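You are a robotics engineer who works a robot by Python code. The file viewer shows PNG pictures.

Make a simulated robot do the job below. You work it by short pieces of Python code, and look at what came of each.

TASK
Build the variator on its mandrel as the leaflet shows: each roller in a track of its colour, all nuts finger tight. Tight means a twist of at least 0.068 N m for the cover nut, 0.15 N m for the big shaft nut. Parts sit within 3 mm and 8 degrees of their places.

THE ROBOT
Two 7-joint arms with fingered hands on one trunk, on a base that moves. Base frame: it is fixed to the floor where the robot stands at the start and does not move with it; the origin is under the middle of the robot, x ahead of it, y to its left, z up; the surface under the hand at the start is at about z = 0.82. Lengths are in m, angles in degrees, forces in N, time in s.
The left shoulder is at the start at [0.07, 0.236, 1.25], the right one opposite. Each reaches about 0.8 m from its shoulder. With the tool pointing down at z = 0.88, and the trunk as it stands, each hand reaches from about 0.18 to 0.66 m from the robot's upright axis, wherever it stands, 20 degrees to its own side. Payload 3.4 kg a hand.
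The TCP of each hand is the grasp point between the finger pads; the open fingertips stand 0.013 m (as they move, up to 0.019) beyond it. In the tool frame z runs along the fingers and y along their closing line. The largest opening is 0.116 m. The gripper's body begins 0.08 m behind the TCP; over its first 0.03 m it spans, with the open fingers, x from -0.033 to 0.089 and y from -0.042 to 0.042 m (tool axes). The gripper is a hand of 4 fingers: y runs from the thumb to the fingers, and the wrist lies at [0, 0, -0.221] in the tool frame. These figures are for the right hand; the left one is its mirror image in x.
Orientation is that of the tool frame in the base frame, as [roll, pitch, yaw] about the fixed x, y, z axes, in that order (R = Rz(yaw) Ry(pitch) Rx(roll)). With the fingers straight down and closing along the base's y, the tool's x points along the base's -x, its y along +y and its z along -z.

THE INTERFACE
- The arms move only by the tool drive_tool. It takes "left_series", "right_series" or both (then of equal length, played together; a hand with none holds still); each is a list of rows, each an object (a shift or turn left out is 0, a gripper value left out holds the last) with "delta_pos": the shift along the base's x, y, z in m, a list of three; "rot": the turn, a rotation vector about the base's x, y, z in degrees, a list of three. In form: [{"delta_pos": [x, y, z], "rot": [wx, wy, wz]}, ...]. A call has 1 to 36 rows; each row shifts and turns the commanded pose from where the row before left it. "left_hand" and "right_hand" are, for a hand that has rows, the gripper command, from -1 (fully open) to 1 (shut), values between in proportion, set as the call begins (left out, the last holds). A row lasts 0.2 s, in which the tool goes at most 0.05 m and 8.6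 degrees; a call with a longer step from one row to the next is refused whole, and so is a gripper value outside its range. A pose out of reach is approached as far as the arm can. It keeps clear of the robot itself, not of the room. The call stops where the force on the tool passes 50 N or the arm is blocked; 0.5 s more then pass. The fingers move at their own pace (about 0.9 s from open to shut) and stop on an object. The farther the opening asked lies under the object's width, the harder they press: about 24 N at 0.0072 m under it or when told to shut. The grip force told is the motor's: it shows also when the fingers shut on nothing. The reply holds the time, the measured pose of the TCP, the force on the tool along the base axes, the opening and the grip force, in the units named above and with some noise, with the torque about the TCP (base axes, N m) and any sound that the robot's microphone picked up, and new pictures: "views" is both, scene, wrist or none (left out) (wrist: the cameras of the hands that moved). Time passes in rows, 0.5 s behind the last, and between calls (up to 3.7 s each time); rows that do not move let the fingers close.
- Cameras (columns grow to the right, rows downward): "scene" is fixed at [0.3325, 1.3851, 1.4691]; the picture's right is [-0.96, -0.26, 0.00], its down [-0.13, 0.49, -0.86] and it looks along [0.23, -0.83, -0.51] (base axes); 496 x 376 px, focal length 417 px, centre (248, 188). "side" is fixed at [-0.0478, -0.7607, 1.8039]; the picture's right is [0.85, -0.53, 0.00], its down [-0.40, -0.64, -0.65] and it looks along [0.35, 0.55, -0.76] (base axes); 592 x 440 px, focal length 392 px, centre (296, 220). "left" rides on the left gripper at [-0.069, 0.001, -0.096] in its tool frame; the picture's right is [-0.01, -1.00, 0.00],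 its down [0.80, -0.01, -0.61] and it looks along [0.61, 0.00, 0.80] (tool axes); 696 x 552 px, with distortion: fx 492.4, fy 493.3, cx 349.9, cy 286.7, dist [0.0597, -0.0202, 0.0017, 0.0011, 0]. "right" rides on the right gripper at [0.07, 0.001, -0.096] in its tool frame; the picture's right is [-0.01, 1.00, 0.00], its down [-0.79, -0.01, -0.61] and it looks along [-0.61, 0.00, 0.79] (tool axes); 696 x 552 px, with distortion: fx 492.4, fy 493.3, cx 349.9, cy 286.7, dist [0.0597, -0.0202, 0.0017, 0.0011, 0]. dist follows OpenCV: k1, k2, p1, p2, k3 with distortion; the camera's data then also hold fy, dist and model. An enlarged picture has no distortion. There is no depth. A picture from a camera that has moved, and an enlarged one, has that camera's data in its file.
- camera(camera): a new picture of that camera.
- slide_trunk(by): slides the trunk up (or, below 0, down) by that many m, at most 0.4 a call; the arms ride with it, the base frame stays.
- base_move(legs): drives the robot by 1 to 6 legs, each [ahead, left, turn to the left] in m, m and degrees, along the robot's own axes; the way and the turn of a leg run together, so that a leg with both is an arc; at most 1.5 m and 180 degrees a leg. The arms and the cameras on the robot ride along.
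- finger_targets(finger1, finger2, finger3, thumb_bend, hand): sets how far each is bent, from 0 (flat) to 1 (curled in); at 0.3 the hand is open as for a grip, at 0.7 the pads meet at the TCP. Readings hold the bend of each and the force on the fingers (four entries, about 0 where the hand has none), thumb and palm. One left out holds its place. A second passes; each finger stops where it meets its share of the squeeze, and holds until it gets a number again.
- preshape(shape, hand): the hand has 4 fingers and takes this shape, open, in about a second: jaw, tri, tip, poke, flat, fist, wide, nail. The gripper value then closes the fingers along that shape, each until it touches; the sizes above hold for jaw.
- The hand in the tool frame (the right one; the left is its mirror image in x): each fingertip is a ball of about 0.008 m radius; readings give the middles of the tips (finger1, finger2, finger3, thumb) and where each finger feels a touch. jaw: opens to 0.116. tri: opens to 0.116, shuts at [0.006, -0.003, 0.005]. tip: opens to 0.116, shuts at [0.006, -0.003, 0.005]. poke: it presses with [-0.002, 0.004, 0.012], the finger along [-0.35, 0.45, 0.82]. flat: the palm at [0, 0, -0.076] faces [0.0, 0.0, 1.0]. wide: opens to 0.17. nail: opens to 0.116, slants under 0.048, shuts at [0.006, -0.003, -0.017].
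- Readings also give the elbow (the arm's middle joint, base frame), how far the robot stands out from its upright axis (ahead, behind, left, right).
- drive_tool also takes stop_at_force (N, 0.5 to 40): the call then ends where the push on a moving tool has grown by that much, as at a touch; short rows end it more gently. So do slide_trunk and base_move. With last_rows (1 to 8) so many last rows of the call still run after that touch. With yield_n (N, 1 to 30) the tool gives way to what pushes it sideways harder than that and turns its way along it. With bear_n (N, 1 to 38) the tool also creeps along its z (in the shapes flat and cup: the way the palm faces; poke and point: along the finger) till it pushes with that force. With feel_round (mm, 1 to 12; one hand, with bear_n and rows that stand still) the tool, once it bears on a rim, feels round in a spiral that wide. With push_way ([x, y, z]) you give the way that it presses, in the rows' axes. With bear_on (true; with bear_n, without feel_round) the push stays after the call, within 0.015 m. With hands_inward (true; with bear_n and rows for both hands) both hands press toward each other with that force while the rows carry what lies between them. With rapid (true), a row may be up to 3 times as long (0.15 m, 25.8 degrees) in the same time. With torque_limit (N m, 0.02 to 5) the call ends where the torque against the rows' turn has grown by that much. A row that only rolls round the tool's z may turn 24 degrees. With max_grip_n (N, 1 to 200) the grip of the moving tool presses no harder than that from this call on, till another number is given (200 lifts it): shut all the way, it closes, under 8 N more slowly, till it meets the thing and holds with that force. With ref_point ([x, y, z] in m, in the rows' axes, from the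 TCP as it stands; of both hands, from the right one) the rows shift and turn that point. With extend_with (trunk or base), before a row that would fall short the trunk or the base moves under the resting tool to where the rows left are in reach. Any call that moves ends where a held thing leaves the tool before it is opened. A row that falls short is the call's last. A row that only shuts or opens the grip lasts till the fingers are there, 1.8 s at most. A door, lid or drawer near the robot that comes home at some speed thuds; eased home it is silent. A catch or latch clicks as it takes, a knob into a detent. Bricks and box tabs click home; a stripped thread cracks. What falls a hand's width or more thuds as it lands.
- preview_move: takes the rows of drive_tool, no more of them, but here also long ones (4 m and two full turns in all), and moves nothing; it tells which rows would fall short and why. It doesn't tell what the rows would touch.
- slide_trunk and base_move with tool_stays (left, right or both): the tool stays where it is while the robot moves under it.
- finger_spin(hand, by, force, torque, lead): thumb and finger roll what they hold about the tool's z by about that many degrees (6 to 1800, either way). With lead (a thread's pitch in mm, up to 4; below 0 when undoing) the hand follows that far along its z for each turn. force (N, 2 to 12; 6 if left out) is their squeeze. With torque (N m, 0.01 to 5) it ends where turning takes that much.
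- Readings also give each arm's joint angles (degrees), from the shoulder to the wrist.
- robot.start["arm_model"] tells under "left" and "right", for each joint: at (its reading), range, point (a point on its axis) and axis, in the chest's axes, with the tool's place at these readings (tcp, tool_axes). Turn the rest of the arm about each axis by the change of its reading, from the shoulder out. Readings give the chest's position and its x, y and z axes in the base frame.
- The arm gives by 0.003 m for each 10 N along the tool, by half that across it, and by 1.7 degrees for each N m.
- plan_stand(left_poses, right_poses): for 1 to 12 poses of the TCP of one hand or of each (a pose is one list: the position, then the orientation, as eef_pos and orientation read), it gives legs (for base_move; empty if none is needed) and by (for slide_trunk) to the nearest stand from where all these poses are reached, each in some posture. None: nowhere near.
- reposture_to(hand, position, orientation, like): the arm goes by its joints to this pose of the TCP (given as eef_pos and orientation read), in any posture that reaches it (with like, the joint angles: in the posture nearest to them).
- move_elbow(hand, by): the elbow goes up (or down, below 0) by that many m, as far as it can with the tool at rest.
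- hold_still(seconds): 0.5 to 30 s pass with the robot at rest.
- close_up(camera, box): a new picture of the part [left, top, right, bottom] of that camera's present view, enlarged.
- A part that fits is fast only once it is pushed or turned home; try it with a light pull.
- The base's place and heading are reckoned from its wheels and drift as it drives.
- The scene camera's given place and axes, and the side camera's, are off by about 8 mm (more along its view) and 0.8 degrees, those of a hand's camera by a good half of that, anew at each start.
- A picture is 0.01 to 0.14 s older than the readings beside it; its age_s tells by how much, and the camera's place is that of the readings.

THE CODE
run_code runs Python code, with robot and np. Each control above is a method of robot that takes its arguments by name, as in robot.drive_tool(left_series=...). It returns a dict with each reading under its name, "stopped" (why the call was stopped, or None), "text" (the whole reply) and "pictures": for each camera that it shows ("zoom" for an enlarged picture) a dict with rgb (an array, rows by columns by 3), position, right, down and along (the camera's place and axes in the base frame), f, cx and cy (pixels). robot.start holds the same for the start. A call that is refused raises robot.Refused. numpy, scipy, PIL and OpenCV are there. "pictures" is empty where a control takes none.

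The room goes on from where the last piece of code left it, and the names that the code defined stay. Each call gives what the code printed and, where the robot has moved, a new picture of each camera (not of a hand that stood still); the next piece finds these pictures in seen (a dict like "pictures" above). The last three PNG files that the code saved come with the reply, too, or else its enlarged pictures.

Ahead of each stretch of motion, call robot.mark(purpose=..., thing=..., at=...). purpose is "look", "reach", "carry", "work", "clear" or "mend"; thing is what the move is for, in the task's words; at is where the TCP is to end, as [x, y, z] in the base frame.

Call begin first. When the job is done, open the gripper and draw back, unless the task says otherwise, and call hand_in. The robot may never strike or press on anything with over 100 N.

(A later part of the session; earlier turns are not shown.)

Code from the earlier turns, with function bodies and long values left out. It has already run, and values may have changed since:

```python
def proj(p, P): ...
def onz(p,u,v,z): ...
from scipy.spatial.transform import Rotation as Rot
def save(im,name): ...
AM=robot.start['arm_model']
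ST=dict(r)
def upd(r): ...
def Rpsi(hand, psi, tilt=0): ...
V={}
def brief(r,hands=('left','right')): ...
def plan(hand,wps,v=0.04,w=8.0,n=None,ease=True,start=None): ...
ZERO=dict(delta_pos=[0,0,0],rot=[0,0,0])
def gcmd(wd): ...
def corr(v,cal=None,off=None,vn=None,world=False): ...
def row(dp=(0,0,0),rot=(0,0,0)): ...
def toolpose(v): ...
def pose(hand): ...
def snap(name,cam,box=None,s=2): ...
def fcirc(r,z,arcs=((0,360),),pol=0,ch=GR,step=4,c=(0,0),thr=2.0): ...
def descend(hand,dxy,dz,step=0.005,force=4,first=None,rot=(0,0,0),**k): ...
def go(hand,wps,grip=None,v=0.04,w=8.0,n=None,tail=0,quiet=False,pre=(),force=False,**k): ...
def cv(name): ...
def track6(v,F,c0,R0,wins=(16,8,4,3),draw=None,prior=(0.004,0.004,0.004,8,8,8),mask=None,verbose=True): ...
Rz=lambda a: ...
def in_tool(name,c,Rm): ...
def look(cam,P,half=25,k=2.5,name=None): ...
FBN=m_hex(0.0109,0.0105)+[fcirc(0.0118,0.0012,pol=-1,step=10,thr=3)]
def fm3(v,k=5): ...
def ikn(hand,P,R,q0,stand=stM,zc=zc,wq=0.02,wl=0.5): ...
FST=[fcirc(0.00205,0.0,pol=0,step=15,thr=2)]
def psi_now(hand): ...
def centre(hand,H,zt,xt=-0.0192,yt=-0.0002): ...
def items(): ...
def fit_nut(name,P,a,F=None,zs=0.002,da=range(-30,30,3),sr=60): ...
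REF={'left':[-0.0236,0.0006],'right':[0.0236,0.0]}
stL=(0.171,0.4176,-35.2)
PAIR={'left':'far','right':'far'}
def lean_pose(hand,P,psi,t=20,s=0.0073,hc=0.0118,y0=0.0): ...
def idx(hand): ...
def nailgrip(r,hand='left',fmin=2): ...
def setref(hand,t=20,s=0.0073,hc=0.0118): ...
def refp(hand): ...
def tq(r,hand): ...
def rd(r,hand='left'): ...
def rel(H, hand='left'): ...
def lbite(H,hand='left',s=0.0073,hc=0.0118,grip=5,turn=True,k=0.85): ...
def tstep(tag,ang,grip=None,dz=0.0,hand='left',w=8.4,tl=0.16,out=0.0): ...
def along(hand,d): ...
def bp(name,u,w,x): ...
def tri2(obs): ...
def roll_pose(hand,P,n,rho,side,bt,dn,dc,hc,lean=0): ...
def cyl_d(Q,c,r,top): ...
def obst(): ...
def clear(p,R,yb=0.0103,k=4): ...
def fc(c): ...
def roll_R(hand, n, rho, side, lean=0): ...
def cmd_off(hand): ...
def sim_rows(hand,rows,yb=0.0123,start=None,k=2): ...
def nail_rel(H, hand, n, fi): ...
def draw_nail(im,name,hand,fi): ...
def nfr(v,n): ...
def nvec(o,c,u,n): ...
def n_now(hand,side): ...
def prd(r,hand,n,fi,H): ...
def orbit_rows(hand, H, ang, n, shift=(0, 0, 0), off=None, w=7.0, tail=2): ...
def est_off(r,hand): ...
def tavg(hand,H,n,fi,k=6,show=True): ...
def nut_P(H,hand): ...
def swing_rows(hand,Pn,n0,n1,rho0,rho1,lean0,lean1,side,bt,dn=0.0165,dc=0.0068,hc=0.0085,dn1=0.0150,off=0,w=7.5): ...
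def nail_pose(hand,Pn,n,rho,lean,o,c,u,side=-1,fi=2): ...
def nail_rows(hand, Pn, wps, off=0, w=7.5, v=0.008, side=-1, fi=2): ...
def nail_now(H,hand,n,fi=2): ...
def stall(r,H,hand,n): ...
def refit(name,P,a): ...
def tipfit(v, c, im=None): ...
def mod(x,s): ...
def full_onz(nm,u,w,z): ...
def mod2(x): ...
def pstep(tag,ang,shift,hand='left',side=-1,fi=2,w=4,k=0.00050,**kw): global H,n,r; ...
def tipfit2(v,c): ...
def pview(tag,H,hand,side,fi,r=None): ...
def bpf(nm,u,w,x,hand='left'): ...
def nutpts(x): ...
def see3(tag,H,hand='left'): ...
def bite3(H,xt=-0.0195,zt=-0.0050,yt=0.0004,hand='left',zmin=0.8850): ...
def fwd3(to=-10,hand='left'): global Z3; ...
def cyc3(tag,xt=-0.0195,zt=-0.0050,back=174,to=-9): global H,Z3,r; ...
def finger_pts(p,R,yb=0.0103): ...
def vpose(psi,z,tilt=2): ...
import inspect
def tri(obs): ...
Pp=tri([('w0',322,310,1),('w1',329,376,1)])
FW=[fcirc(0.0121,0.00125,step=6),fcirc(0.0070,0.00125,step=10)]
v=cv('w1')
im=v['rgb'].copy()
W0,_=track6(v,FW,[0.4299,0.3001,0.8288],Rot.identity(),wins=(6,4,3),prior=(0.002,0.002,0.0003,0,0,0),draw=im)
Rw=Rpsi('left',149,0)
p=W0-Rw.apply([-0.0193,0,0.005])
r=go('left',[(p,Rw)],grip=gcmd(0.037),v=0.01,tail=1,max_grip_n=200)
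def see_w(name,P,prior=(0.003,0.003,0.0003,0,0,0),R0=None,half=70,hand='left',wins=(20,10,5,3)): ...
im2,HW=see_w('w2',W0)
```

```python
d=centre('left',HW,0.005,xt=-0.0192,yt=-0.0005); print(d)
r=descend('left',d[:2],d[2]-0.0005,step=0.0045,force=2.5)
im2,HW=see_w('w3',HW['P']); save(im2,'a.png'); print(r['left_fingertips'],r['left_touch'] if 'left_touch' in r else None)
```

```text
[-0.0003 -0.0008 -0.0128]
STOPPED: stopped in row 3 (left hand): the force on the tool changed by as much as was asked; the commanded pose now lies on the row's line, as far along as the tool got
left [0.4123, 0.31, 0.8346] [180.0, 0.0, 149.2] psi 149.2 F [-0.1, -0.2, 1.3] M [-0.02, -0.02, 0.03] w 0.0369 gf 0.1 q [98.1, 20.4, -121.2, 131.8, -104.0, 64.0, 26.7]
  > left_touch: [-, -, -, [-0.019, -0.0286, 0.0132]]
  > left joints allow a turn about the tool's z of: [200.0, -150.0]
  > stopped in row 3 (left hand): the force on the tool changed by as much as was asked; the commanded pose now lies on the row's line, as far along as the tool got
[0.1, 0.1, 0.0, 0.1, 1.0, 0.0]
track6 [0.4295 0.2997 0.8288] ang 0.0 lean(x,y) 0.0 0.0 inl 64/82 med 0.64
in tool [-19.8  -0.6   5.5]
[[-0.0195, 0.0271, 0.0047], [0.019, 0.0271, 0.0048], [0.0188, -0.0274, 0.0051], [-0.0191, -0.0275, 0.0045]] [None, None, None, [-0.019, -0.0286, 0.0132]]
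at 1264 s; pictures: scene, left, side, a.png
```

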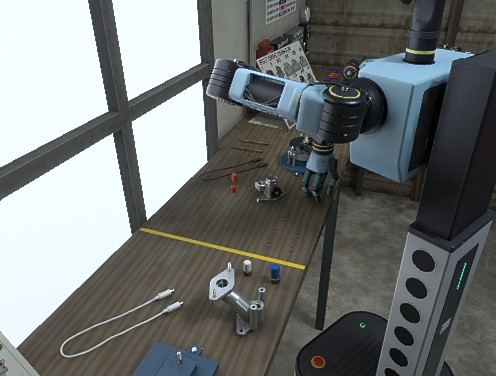

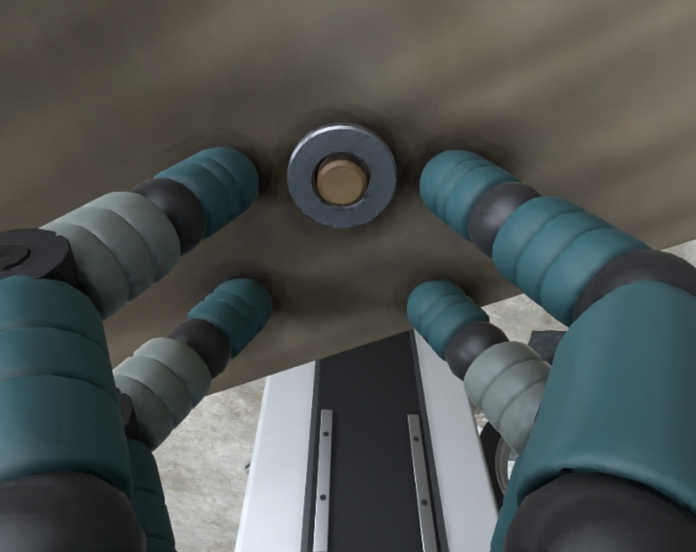

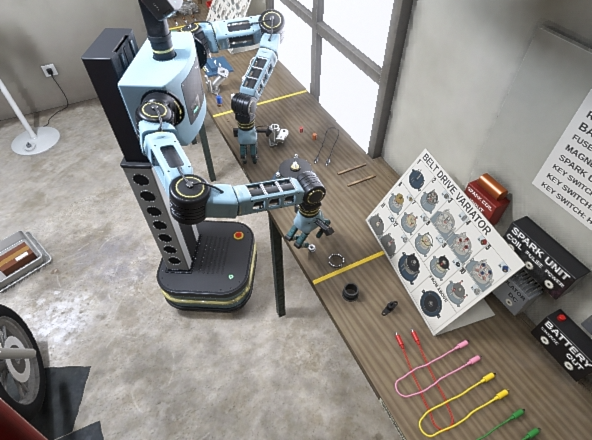

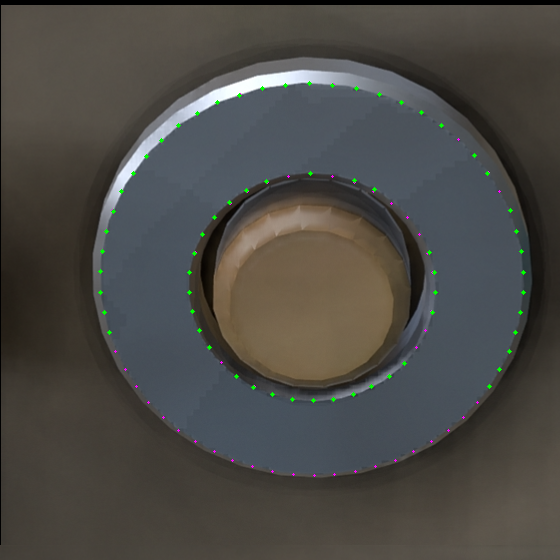

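```python
r=upd(robot.drive_tool(left_series=[row((0,0,0.0002),(0,0,0)),ZERO,ZERO],left_hand=1,max_grip_n=5)); brief(r,('left',)); print(r['left_finger forces'],r['left_fingertips'],r.get('left_touch'))
ff=r['left_finger forces']
if min(ff[0],ff[4])>1.5:
    robot.mark(purpose='carry',thing='washer',at=[0.469,0.113,0.914])
    r=upd(robot.drive_tool(left_series=[row((0,0,0.005),(0,0,0)),row((0,0,0.010),(0,0,0))])); brief(r,('left',)); print(r['left_finger forces'],r['left_fingertips'],r.get('left_touch'))
    p,R=pose('left'); im2,HW=see_w('w4',p+R.apply(HW['t'][0]),prior=(0.002,0.002,0.001,6,6,0)); save(im2,'a.png')
```

```text
left [0.4122, 0.3101, 0.8351] [180.0, -0.1, 149.2] psi 149.2 F [-0.6, -0.2, 0.0] M [0.0, 0.0, -0.03] w 0.0161 gf 0.0 q [98.1, 20.5, -121.1, 131.9, -103.9, 64.1, 26.7]
  > left_touch: [[-0.0198, 0.0117, 0.004], -, -, [-0.0192, -0.014, 0.0084]]
  > left joints allow a turn about the tool's z of: [200.0, -150.0]
[0.5, 0.1, 0.0, 0.0, 0.9, 0.1] [[-0.019, 0.0184, 0.0046], [0.0187, 0.0118, 0.0057], [0.0191, -0.0117, 0.0043], [-0.0193, -0.0189, 0.0054]] [[-0.0198, 0.0117, 0.004], None, None, [-0.0192, -0.014, 0.0084]]
at 1266 s; pictures: scene, left, side
```

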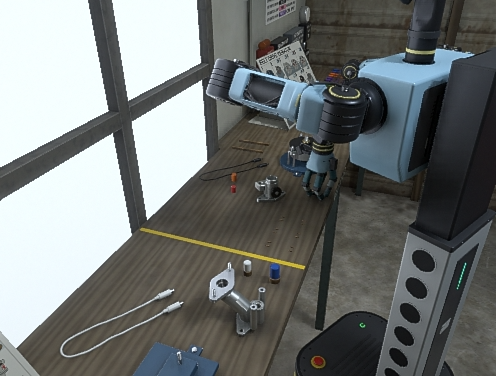

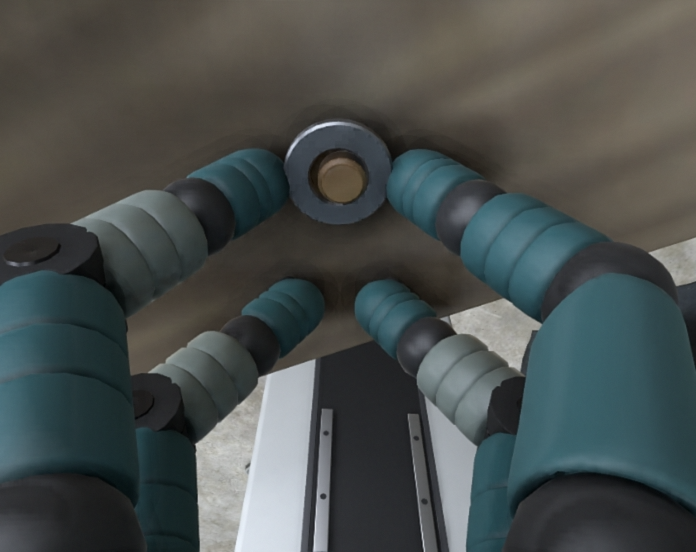

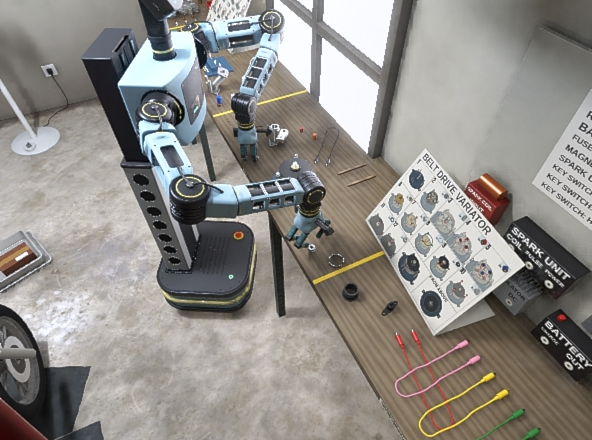

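```python
rr=robot.camera(camera='left'); print({k:rr[k] for k in rr if k in('t','left_finger forces','left_fingertips','left_touch','left_width','left_gripper_force')})
im2,HW=see_w('w4',HW['P'],prior=(0.002,0.002,0.001,6,6,0)); save(im2,'a.png')
```

```text
{}
track6 [0.4304 0.3002 0.829 ] ang -0.0 lean(x,y) -0.1 -1.9 inl 63/75 med 0.70
in tool [-20.5   0.2   5.7]
at 1266 s; pictures: a.png
```

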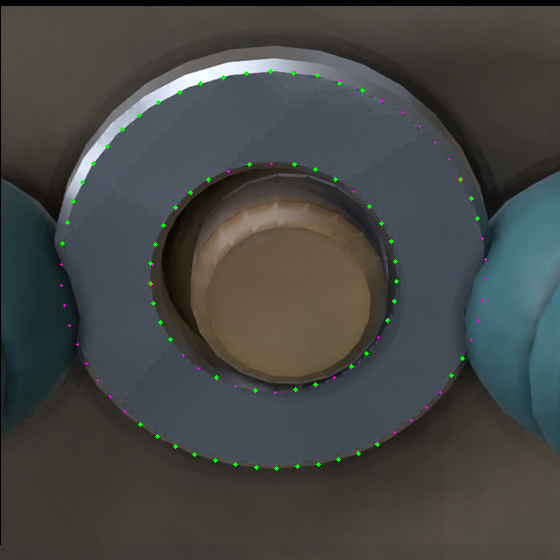

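```python
robot.mark(purpose='carry',thing='washer',at=[0.469,0.113,0.914])
r=upd(robot.drive_tool(left_series=[ZERO])); print(r['t'],r['left_finger forces'],r['left_fingertips'],r.get('left_touch'),r['left_gripper_force'])
ff=r['left_finger forces']
if min(ff[0],ff[4])>1.2:
    r=upd(robot.drive_tool(left_series=[row((0,0,0.005),(0,0,0)),row((0,0,0.012),(0,0,0))])); brief(r,('left',)); print(r['left_finger forces'],r['left_fingertips'],r.get('left_touch'))
    p,R=pose('left'); im2,HW=see_w('w5',p+R.apply(HW['t'][0]),prior=(0.002,0.002,0.001,6,6,0)); save(im2,'a.png')
```

```text
1266.6 [3.9, 0.1, 0.0, 0.0, 4.8, 0.1] [[-0.0186, 0.0181, 0.0041], [0.0198, 0.0056, 0.0038], [0.0192, -0.0061, 0.0037], [-0.0188, -0.0175, 0.0049]] [[-0.0184, 0.0116, 0.004], None, None, [-0.0192, -0.0119, 0.0055]] 5.1
left [0.4139, 0.3113, 0.8502] [-180.0, -0.1, 149.3] psi 149.3 F [0.3, -0.7, 0.4] M [-0.02, 0.0, 0.01] w 0.0127 gf 5.0 q [100.0, 21.7, -119.1, 133.4, -101.1, 65.3, 25.9]
  > left_touch: [[-0.0189, 0.0122, 0.0036], -, -, [-0.019, -0.0107, 0.0039]]
  > left joints allow a turn about the tool's z of: [200.0, -150.0]
[4.8, 0.0, 0.0, 0.0, 4.8, 0.0] [[-0.0197, 0.0175, 0.0057], [0.0198, 0.0056, 0.0038], [0.0192, -0.0061, 0.0037], [-0.0199, -0.0168, 0.0042]] [[-0.0189, 0.0122, 0.0036], None, None, [-0.019, -0.0107, 0.0039]]
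track6 [0.4324 0.3015 0.8448] ang 0.0 lean(x,y) 1.5 -1.2 inl 56/69 med 0.59
in tool [-20.6   0.7   5.8]
at 1268 s; pictures: scene, left, side, a.png
```

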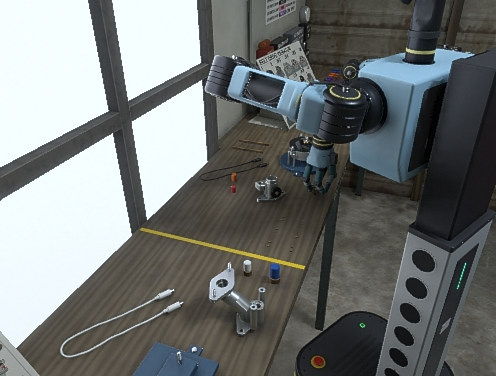

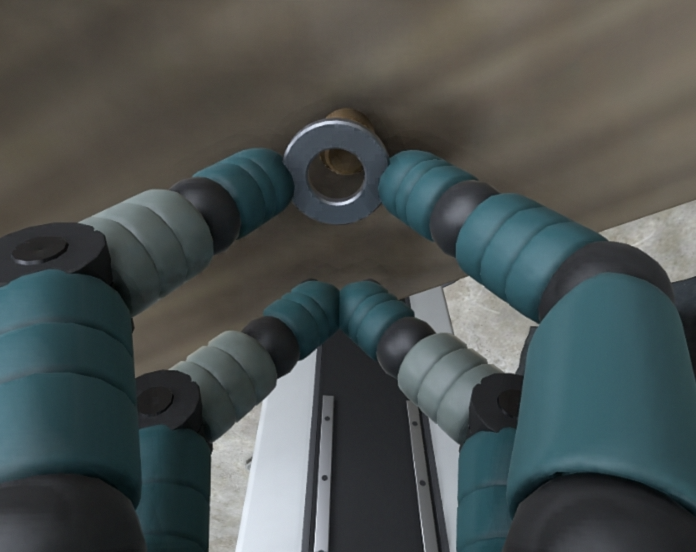

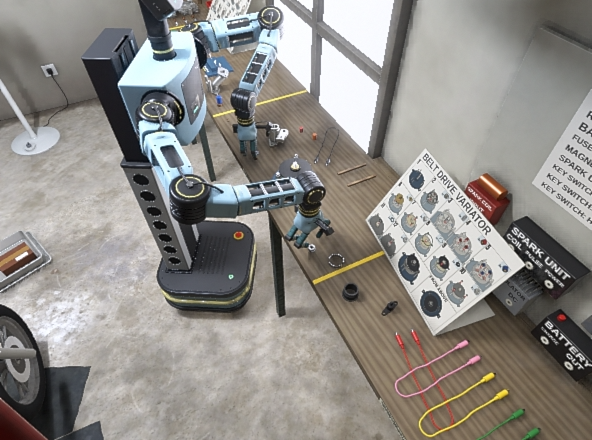

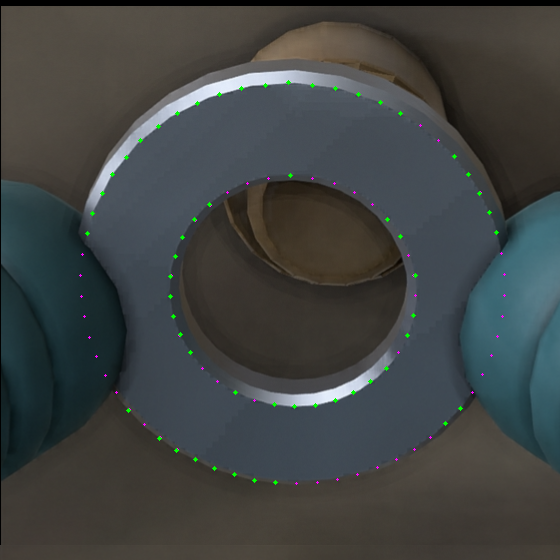

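```python
p,R=pose('left'); tgt=np.array([0.4852,0.1030,0.950])-Rw.apply(HW['t'][0])
r=go('left',[(p+[0.006,-0.02,0.06],Rw),((p+tgt)/2*[1,1,0]+[0,0,0.955],Rw),(tgt,Rw)],v=0.04,tail=1); print(r['left_finger forces'])
p,R=pose('left'); im2,HW=see_w('w6',p+R.apply(HW['t'][0]),prior=(0.002,0.002,0.001,6,6,0),half=90); save(im2,'a.png')
```

```text
left [0.465, 0.1109, 0.956] [179.7, -0.4, 148.7] psi 148.7 F [-0.2, 0.3, -0.1] M [0.01, -0.02, -0.03] w 0.0127 gf 4.6 q [101.8, -0.2, -101.3, 83.1, -76.6, 80.5, -5.4]
  > left_touch: [[-0.0186, 0.012, 0.0053], -, -, [-0.0185, -0.0115, 0.0039]]
  > left joints allow a turn about the tool's z of: [160.0, -190.0]
[4.8, 0.1, 0.0, 0.0, 4.8, 0.0]
track6 [0.4835 0.1012 0.9501] ang 0.0 lean(x,y) 1.8 -0.7 inl 81/81 med 0.42
in tool [-20.8   0.7   5.8]
at 1270 s; pictures: scene, left, side, a.png
```

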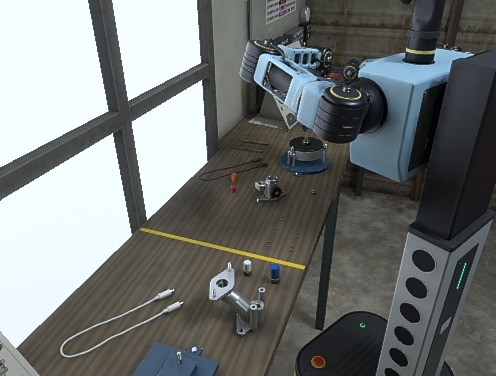

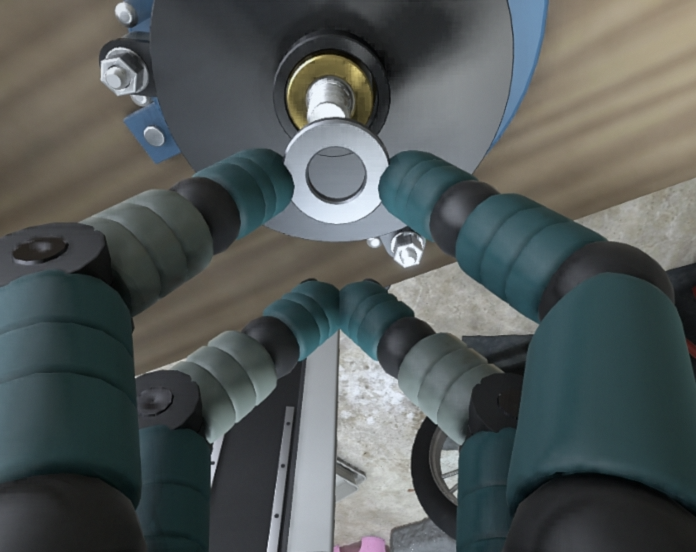

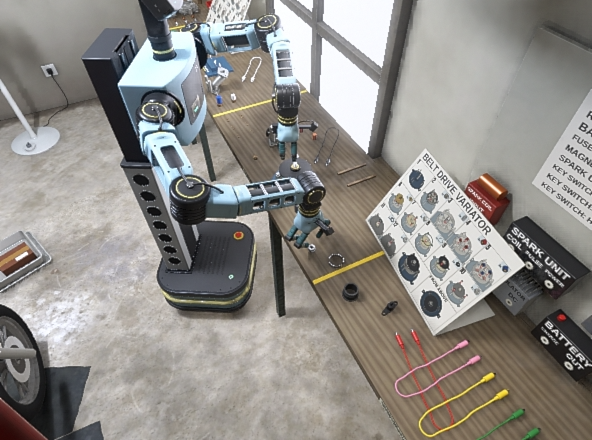

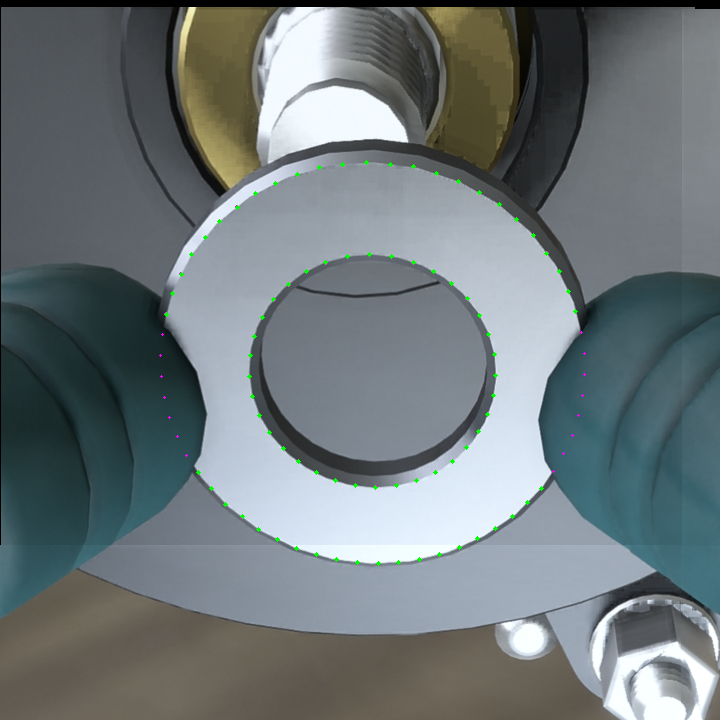

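```python
snap('w7','left',[275,40,395,160],s=6); v=cv('w7'); im=v['rgb'].copy()
az=329  # heading toward the camera
FSH=[fcirc(0.0049,0,arcs=((az-75,az+75),),step=8)]
c,_=track6(v,FSH,onz(v,(345-0)/4*6+(246-275)*6,0,0.92)*0+[0.4845,0.1012,0.920],Rot.identity(),wins=(25,12,5,3),prior=(0.003,0.003,0,0,0,0),draw=im)
c2,_=track6(v,[fcirc(0.0127,0,arcs=((az-115,az+115),),step=6)],[0.4845,0.1012,0.903],Rot.identity(),wins=(20,10,5,3),prior=(0.003,0.003,0,0,0,0),draw=im)
save(im,'a.png'); p,R=toolpose(V['w7']); print('washer',p+R.apply(HW['t'][0]))
```

```text
track6 [0.4854 0.102  0.92  ] ang 0.0 lean(x,y) 0.0 0.0 inl 3/9 med 2.15
track6 [0.4853 0.1013 0.903 ] ang 0.0 lean(x,y) 0.0 0.0 inl 7/10 med 0.46
washer [0.4835 0.1012 0.9501]
at 1270 s; pictures: a.png
```

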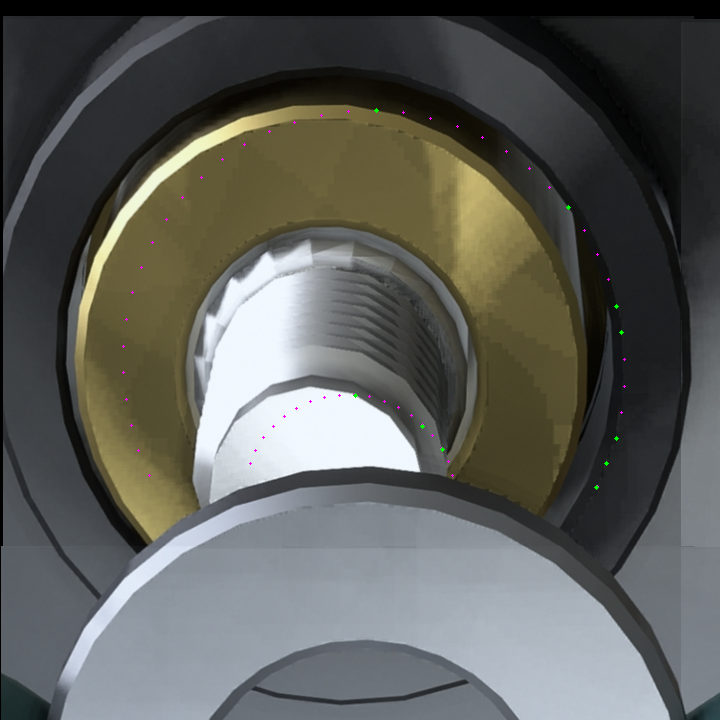

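```python
im=v['rgb'].copy()
c,_=track6(v,FSH,onz(v,316,497,0.92),Rot.identity(),wins=(8,5,3),prior=(0.003,0.003,0,0,0,0),draw=im)
c2,_=track6(v,[fcirc(0.0122,0,arcs=((az-115,az+115),),step=6)],onz(v,331,368,0.903),Rot.identity(),wins=(8,5,3),prior=(0.003,0.003,0,0,0,0),draw=im)
save(im,'a.png'); print(c-(p+R.apply(HW['t'][0])))
```

```text
track6 [0.4865 0.1032 0.92  ] ang 0.0 lean(x,y) 0.0 0.0 inl 16/19 med 0.73
track6 [0.4871 0.1027 0.903 ] ang 0.0 lean(x,y) 0.0 0.0 inl 14/21 med 0.67
[ 0.0029  0.002  -0.0301]
at 1270 s; pictures: a.png
```

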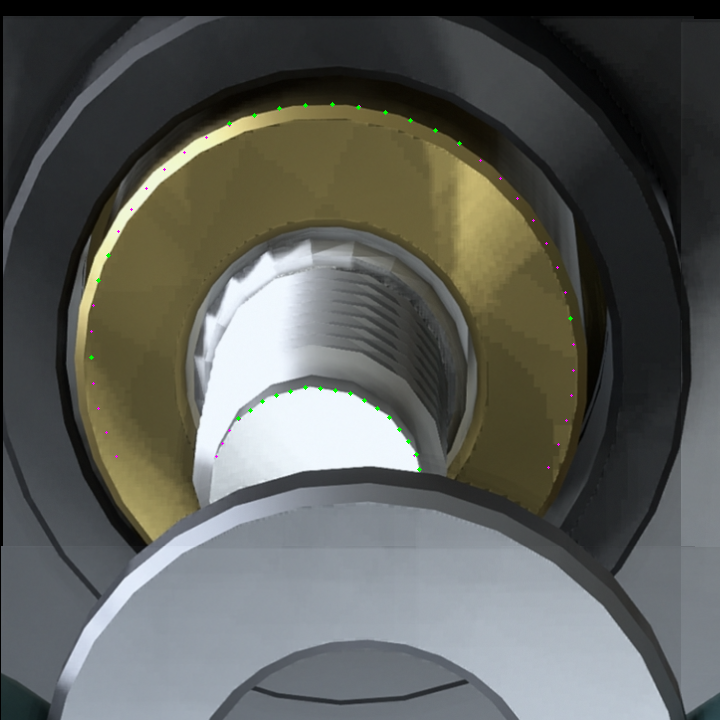

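```python
SHF=c.copy(); off=cmd_off('left'); print('cmd off',off.round(4))
d=SHF+[0,0,0.0052]-(p+R.apply(HW['t'][0])); d[:2]-=0.5*off[:2]
r=upd(robot.drive_tool(left_series=[row((d[0]*0.7,d[1]*0.7,d[2]*0.45),(0,0,0)),row((d[0]*0.3,d[1]*0.3,d[2]*0.4),(0,0,0)),row((0,0,d[2]*0.15),(0,0,0)),ZERO])); brief(r,('left',))
p,R=pose('left'); im2,HW=see_w('w8',p+R.apply(HW['t'][0]),prior=(0.002,0.002,0.001,6,6,0),half=70)
v=cv('w8'); c,_=track6(v,[fcirc(0.0049,0,step=10)],SHF,Rot.identity(),wins=(14,8,4,3),prior=(0.003,0.003,0,0,0,0),draw=im2); print(c-HW['P']); save(im2,'a.png')
```

```text
cmd off [-0.0004  0.0011 -0.0002]
left [0.4683, 0.1129, 0.9311] [179.7, -0.2, 148.7] psi 148.7 F [0.3, 0.0, -0.5] M [-0.02, -0.01, -0.02] w 0.0127 gf 4.9 q [99.6, 0.2, -103.5, 83.5, -78.7, 78.0, -5.3]
  > left_touch: [[-0.019, 0.012, 0.0051], -, -, [-0.0193, -0.0109, 0.0046]]
  > left joints allow a turn about the tool's z of: [160.0, -190.0]
track6 [0.4868 0.1029 0.925 ] ang 0.0 lean(x,y) 1.5 -0.4 inl 81/81 med 0.43
in tool [-20.9   0.7   5.7]
track6 [0.4859 0.103  0.92  ] ang 0.0 lean(x,y) 0.0 0.0 inl 34/35 med 0.44
[-0.0009  0.0001 -0.005 ]
at 1271 s; pictures: scene, left, side, a.png
```

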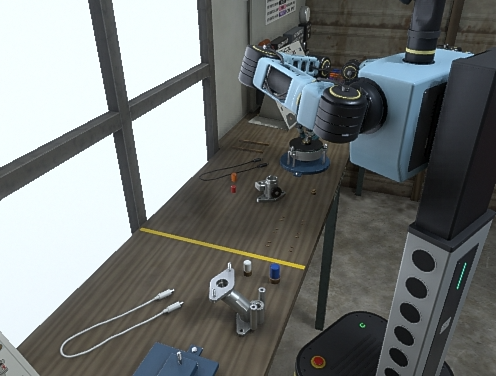

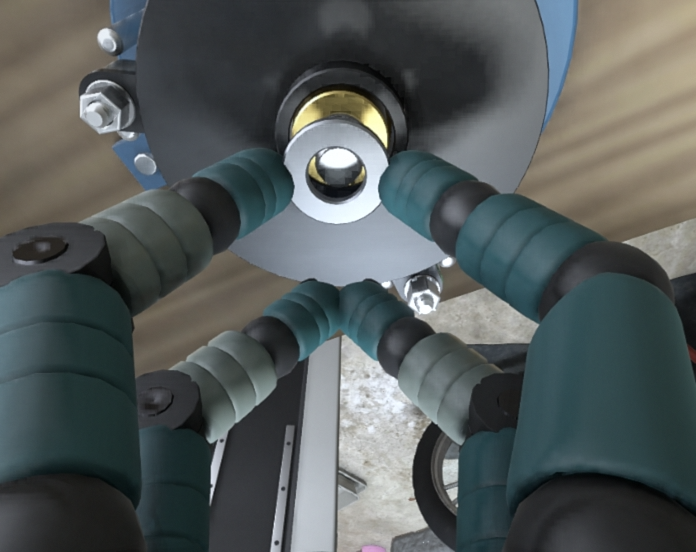

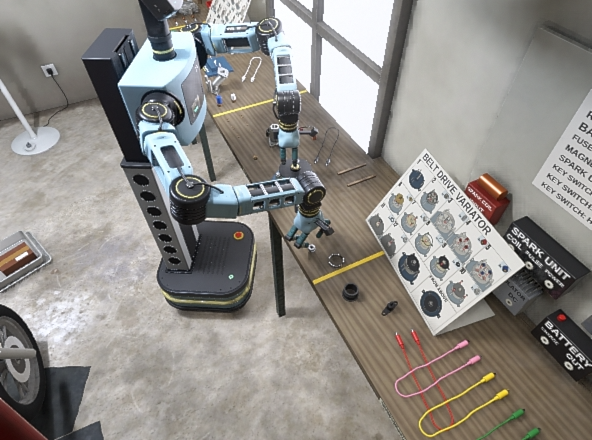

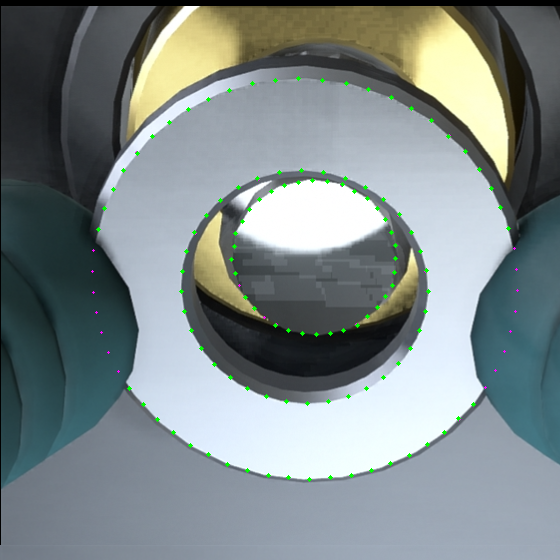

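```python
SHF=np.array([0.4860,0.1030,0.920])
r=descend('left',(-0.0006,0.0001),-0.017,step=0.0035,force=2.0); print(r.get('left_touch'))
p,R=pose('left'); im2,HW=see_w('w9',p+R.apply(HW['t'][0]),prior=(0.002,0.002,0.001,8,8,0),half=70); save(im2,'a.png')
```

```text
STOPPED: stopped in row 5 (left hand): the force on the tool changed by as much as was asked; the commanded pose now lies on the row's line, as far along as the tool got
left [0.4688, 0.1128, 0.9153] [179.9, 0.0, 148.8] psi 148.8 F [-0.3, 0.5, 2.5] M [-0.03, -0.04, -0.01] w 0.01 gf 5.5 q [99.2, -0.6, -105.9, 83.1, -78.7, 75.5, -5.3]
  > left_touch: [[-0.0197, 0.0128, 0.0101], -, -, [-0.0182, -0.0125, 0.0095]]
  > left joints allow a turn about the tool's z of: [160.0, -180.0]
  > stopped in row 5 (left hand): the force on the tool changed by as much as was asked; the commanded pose now lies on the row's line, as far along as the tool got
[3.0, 0.1, 0.0, 0.0, 2.5, 0.1]
[[-0.0197, 0.0128, 0.0101], None, None, [-0.0182, -0.0125, 0.0095]]
track6 [0.4878 0.1027 0.9095] ang 0.1 lean(x,y) -1.4 5.4 inl 26/34 med 0.73
in tool [-20.9   0.9   5.8]
at 1273 s; pictures: scene, left, side, a.png
```

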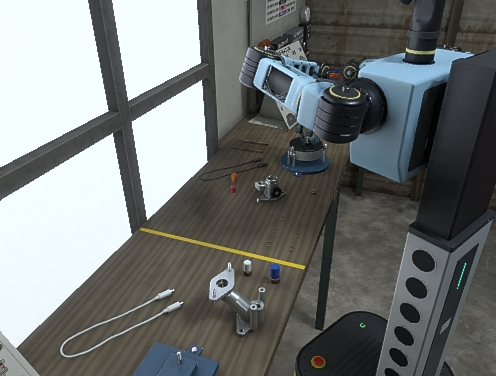

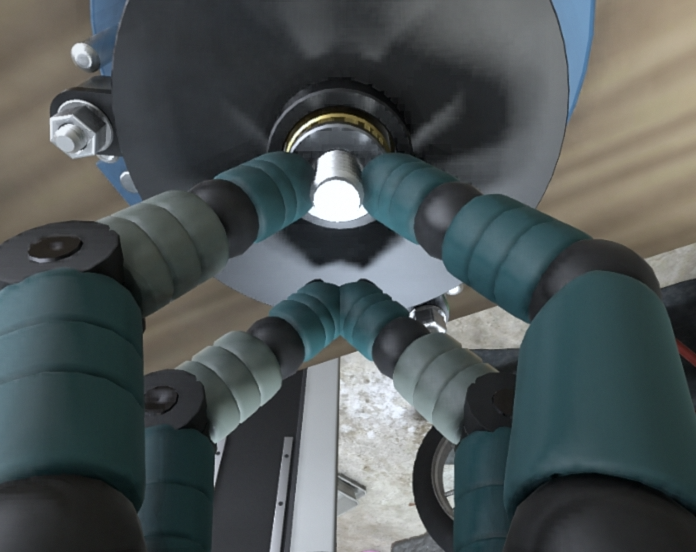

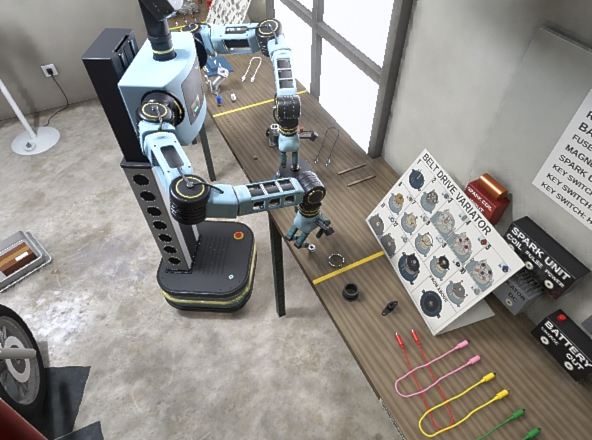

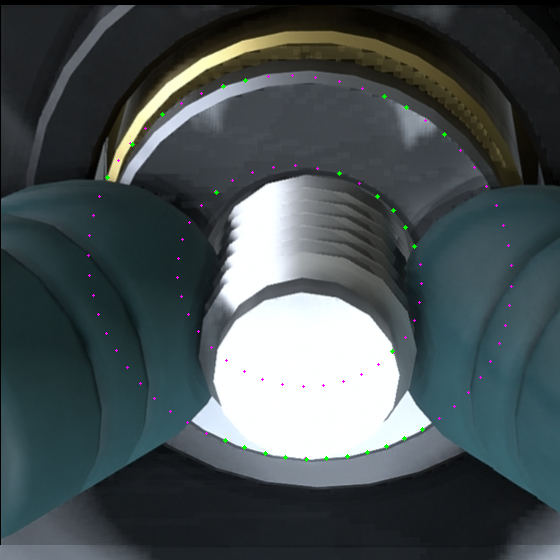

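```python
robot.mark(purpose='clear',thing='washer',at=[0.469,0.125,0.965])
r=upd(robot.drive_tool(left_series=[row((0,0,0.002),(0,0,0)),row((0,0,0.006),(0,0,0)),row((0,0.002,0.02),(0,0,0)),row((0,0.01,0.022),(0,0,0))],left_hand=gcmd(0.045))); brief(r,('left',))
im2,HW=see_w('wa',[0.486,0.103,0.9043],prior=(0.002,0.002,0.0015,8,8,0),half=70); save(im2,'a.png')
im=look('scene',[0.486,0.103,0.905],half=20,k=2.5); save(im,'b.png')
```

```text
left [0.4666, 0.1273, 0.9645] [179.8, -0.1, 148.7] psi 148.7 F [-0.4, -0.7, 0.4] M [0.01, 0.01, 0.01] w 0.0445 gf 0.0 q [104.2, 3.1, -101.7, 88.1, -75.3, 79.9, -4.1]
  > left joints allow a turn about the tool's z of: [160.0, -190.0]
track6 [0.486  0.1041 0.9046] ang -0.1 lean(x,y) 4.2 2.2 inl 53/76 med 0.63
in tool [-27.6 -10.2  60.7]
at 1274 s; pictures: scene, left, side, a.png, b.png
```

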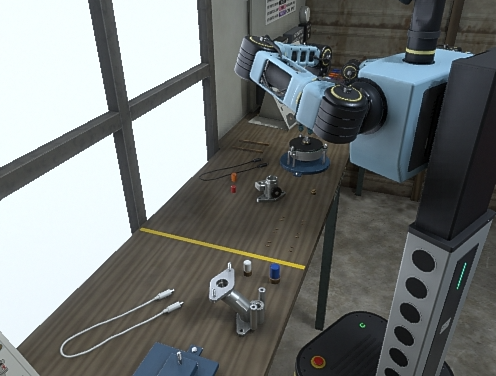

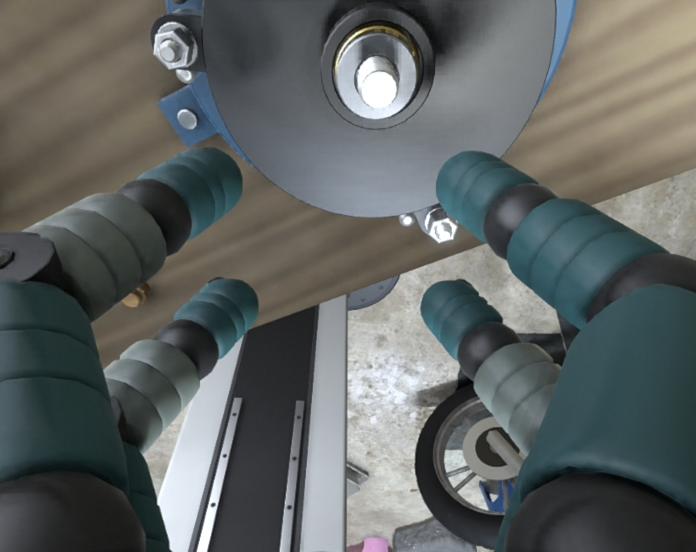

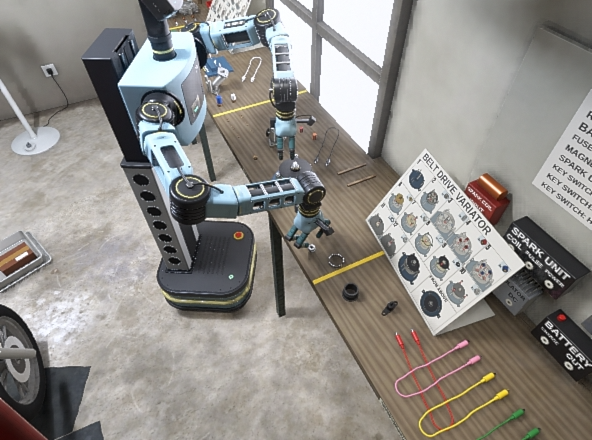

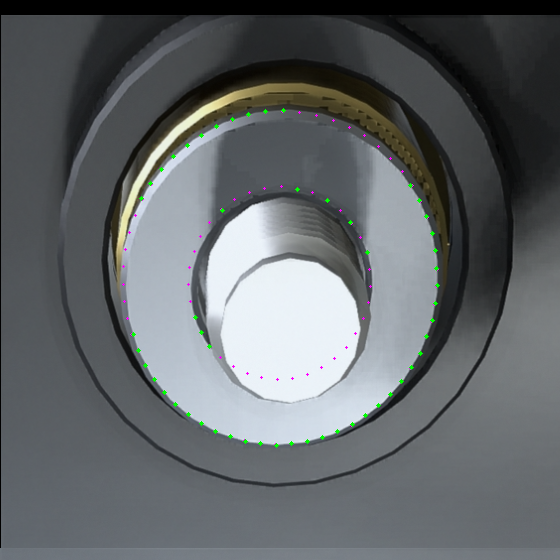

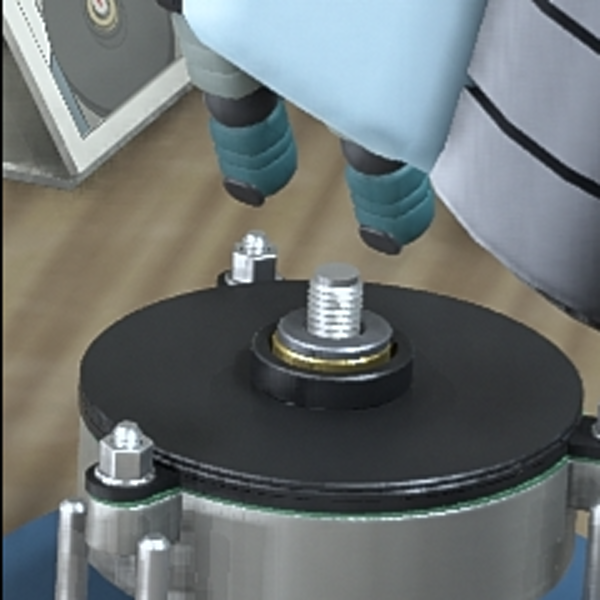

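```python
print(ST['right_eef_pos'],ST['right_orientation'],ST['right_joint angles'],psi_now('right'),ST['chest position'],{k:ST[k] for k in ST if 'allow' in k})
print(np.array(AM['right']['range']).round(0).tolist())
q=ST['right_joint angles']; zc_=ST['chest position'][2]
for rng in (range(100,400,40),range(60,-200,-40)):
    q=ST['right_joint angles']
    for psi in rng:
        R=Rpsi('right',psi,0); p=np.array([0.486,0.103,0.926])-R.apply([0.019,0,0.005]); e,q=ikn('right',p,R,q,stand=stL,zc=zc_); print(psi,'%.1f'%e,q.round(0).astype(int).tolist())
        if e>1: break
```

```text
[0.3703, -0.1575, 0.8563] [-179.9, -0.1, -78.3] [76.2, 64.3, -88.1, 91.1, -96.5, 79.4, -19.3] 101.7 [0.1755, 0.4164, 1.1725] {"left joints allow a turn about the tool's z of": [160.0, -190.0], "right joints allow a turn about the tool's z of": [190.0, -150.0]}
[[-66.0, 170.0], [-23.0, 147.0], [-147.0, 147.0], [2.0, 144.0], [-164.0, 164.0], [-115.0, 115.0], [-172.0, 172.0]]
100 0.0 [85, 30, -88, 105, -95, 91, 30]
140 0.0 [86, 33, -89, 108, -94, 90, -10]
180 0.0 [87, 35, -90, 109, -93, 89, -51]
220 0.0 [88, 35, -91, 107, -92, 88, -94]
260 0.0 [89, 34, -92, 103, -92, 88, -136]
300 17.8 [95, 31, -100, 104, -90, 82, -169]
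60 0.0 [84, 28, -87, 102, -95, 91, 69]
20 0.0 [84, 27, -87, 99, -95, 91, 106]
-20 0.0 [84, 29, -87, 98, -95, 91, 144]
-60 20.5 [55, 23, -52, 99, -120, 112, 169]
at 1274 s; pictures: none, as the robot has not moved
```

```python
PAIR['right']='near'; REF['right']=[0.019,0.0,0.005]
robot.mark(purpose='reach',thing='big shaft nut',at=[0.372,-0.150,0.835])
r=upd(robot.preshape(shape='jaw',hand='right')); brief(r,('right',))
def see_b(name,P,a,prior=(0.003,0.003,0.0003,0,0,6),hand='right',half=70,search=True,Rm=None,wins=(8,5,3),F=None):
    b=dict(robot.camera(camera=hand)['pictures'][hand]); b['cam']=hand; u=proj(corr(b),np.array(P,float)[None]+[0,0,0.006])[0]
    snap(name,hand,[int(u[0])-half,max(0,int(u[1])-half),int(u[0])+half,max(0,int(u[1])-half)+2*half],s=4); v=cv(name); F=F or FBN
    if search:
        _,_,H0=fit_nut(name,P,a,F,prior[2] or 1e-5); P=H0['P']; Rm=H0['Rm']
    im=v['rgb'].copy(); c,Rn=track6(v,F,P,Rm if Rm is not None else Rz(a),wins=wins,prior=prior,draw=im,mask=fm3(v)); p,R=toolpose(V[name]); t=in_tool(name,c,Rn); xx=Rn.apply([1,0,0]); a=np.degrees(np.arctan2(xx[1],xx[0]))
    print('in tool',(t[0]*1000).round(1),'a %.1f lead %.1f'%(a%60,(a-psi_now(hand)+30)%60-30))
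    return im,dict(P=c,Rm=Rn,p=p,R=R,t=t,a=a)
im,HB=see_b('b0',[0.375,-0.170,0.8205],101.6); save(im,'a.png')
```

```text
right [0.3702, -0.1574, 0.8563] [-179.9, -0.1, -78.3] psi 101.7 F [0.3, 0.0, -0.3] M [0.01, -0.01, 0.0] w 0.1146 gf 0.1 q [76.2, 64.3, -88.1, 91.1, -96.5, 79.4, -19.3]
track6 [ 0.3768 -0.1676  0.8205] ang 101.7 lean(x,y) 0.0 0.0 inl 41/49 med 0.36
in tool [13.5 -4.1 35.5]
track6 [ 0.3768 -0.1676  0.8205] ang 101.5 lean(x,y) 0.0 0.0 inl 40/49 med 0.33
in tool [13.5 -4.1 35.4] a 41.5 lead -0.2
at 1275 s; pictures: scene, right, side, a.png
```

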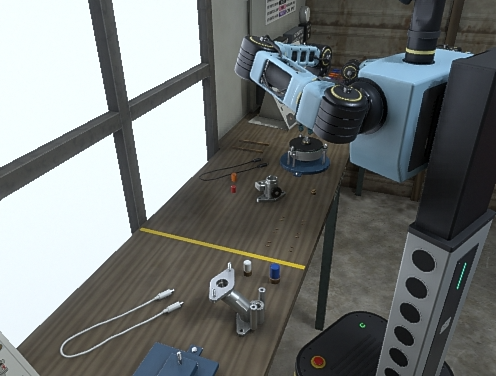

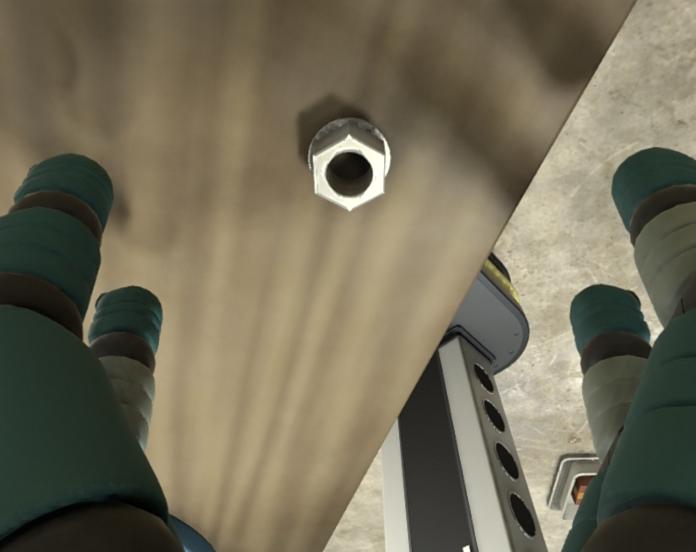

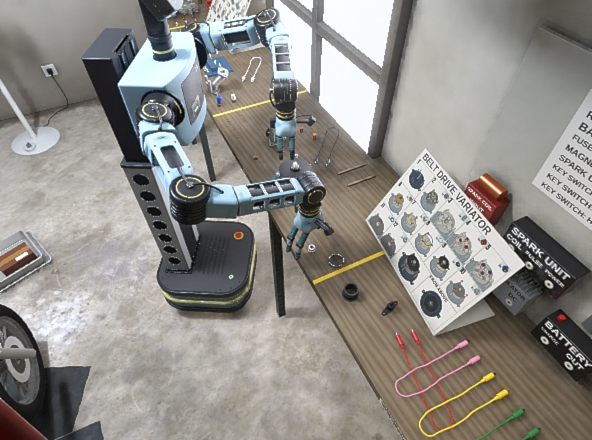

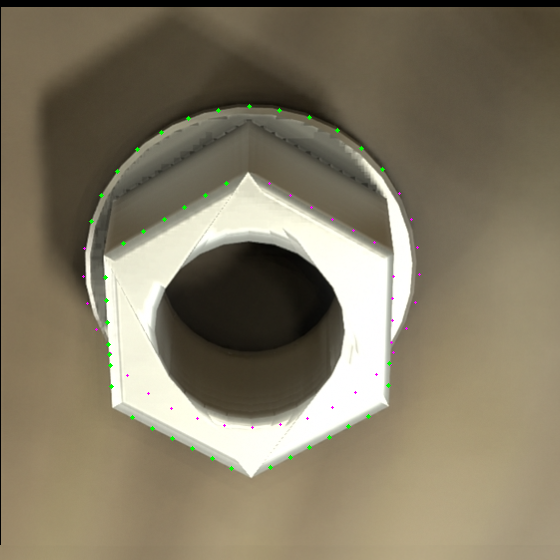

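```python
Rr=Rpsi('right',101.5,0); pr=HB['P']-Rr.apply([0.0192,0,0]); pr[2]=0.847
Rl=Rpsi('left',240,0)
a=plan('left',[([0.52,0.21,0.99],Rpsi('left',190,0)),([0.60,0.31,0.99],Rl)],v=0.04,w=8.3)
b=plan('right',[(pr,Rr)],v=0.004,n=len(a)-3); b=[ZERO]*2+b+[ZERO]
t=robot.preview_move(left_series=a,right_series=b)['text']; print(len(a),len(b),t[:200])
if t.startswith('every'):
    r=upd(robot.drive_tool(left_series=a,right_series=b,right_hand=gcmd(0.031),max_grip_n=200)); brief(r,('left','right')); print(r['right_fingertips'])
    im,HB=see_b('b1',HB['P'],HB['a']); save(im,'a.png')
```

```text
13 13 every row is in reach
left fingertips at the last pose, as now bent (base frame): [[0.584, 0.339, 0.986], [0.565, 0.306, 0.986], [0.617, 0.276, 0.986], [0.636, 0.309, 0.986]]
right fingertips at the l
left [0.5995, 0.3084, 0.9899] [-180.0, 0.1, -119.8] psi -119.8 F [0.5, -0.6, 0.2] M [0.0, -0.01, 0.0] w 0.0447 gf 0.1 q [117.1, 45.8, -112.7, 116.7, -74.7, 79.7, 70.9]
right [0.3723, -0.1492, 0.8482] [-179.9, -0.1, -78.3] psi 101.7 F [0.1, 0.2, -0.4] M [0.02, 0.01, 0.0] w 0.032 gf 0.0 q [75.0, 63.5, -88.5, 91.3, -97.3, 78.1, -18.1]
  > left joints allow a turn about the tool's z of: [240.0, -110.0]
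  > right joints allow a turn about the tool's z of: [190.0, -150.0]
[[0.0202, 0.024, 0.0049], [-0.0188, 0.0227, 0.0039], [-0.0195, -0.0224, 0.0045], [0.0192, -0.024, 0.0032]]
track6 [ 0.3757 -0.1665  0.821 ] ang 101.8 lean(x,y) 0.0 0.0 inl 40/53 med 0.62
in tool [19.8  0.7 26.8]
track6 [ 0.3757 -0.1666  0.8212] ang 101.6 lean(x,y) 0.0 0.0 inl 39/53 med 0.41
in tool [19.8  0.7 26.7] a 41.6 lead -0.1
at 1279 s; pictures: scene, right, left, side, a.png
```

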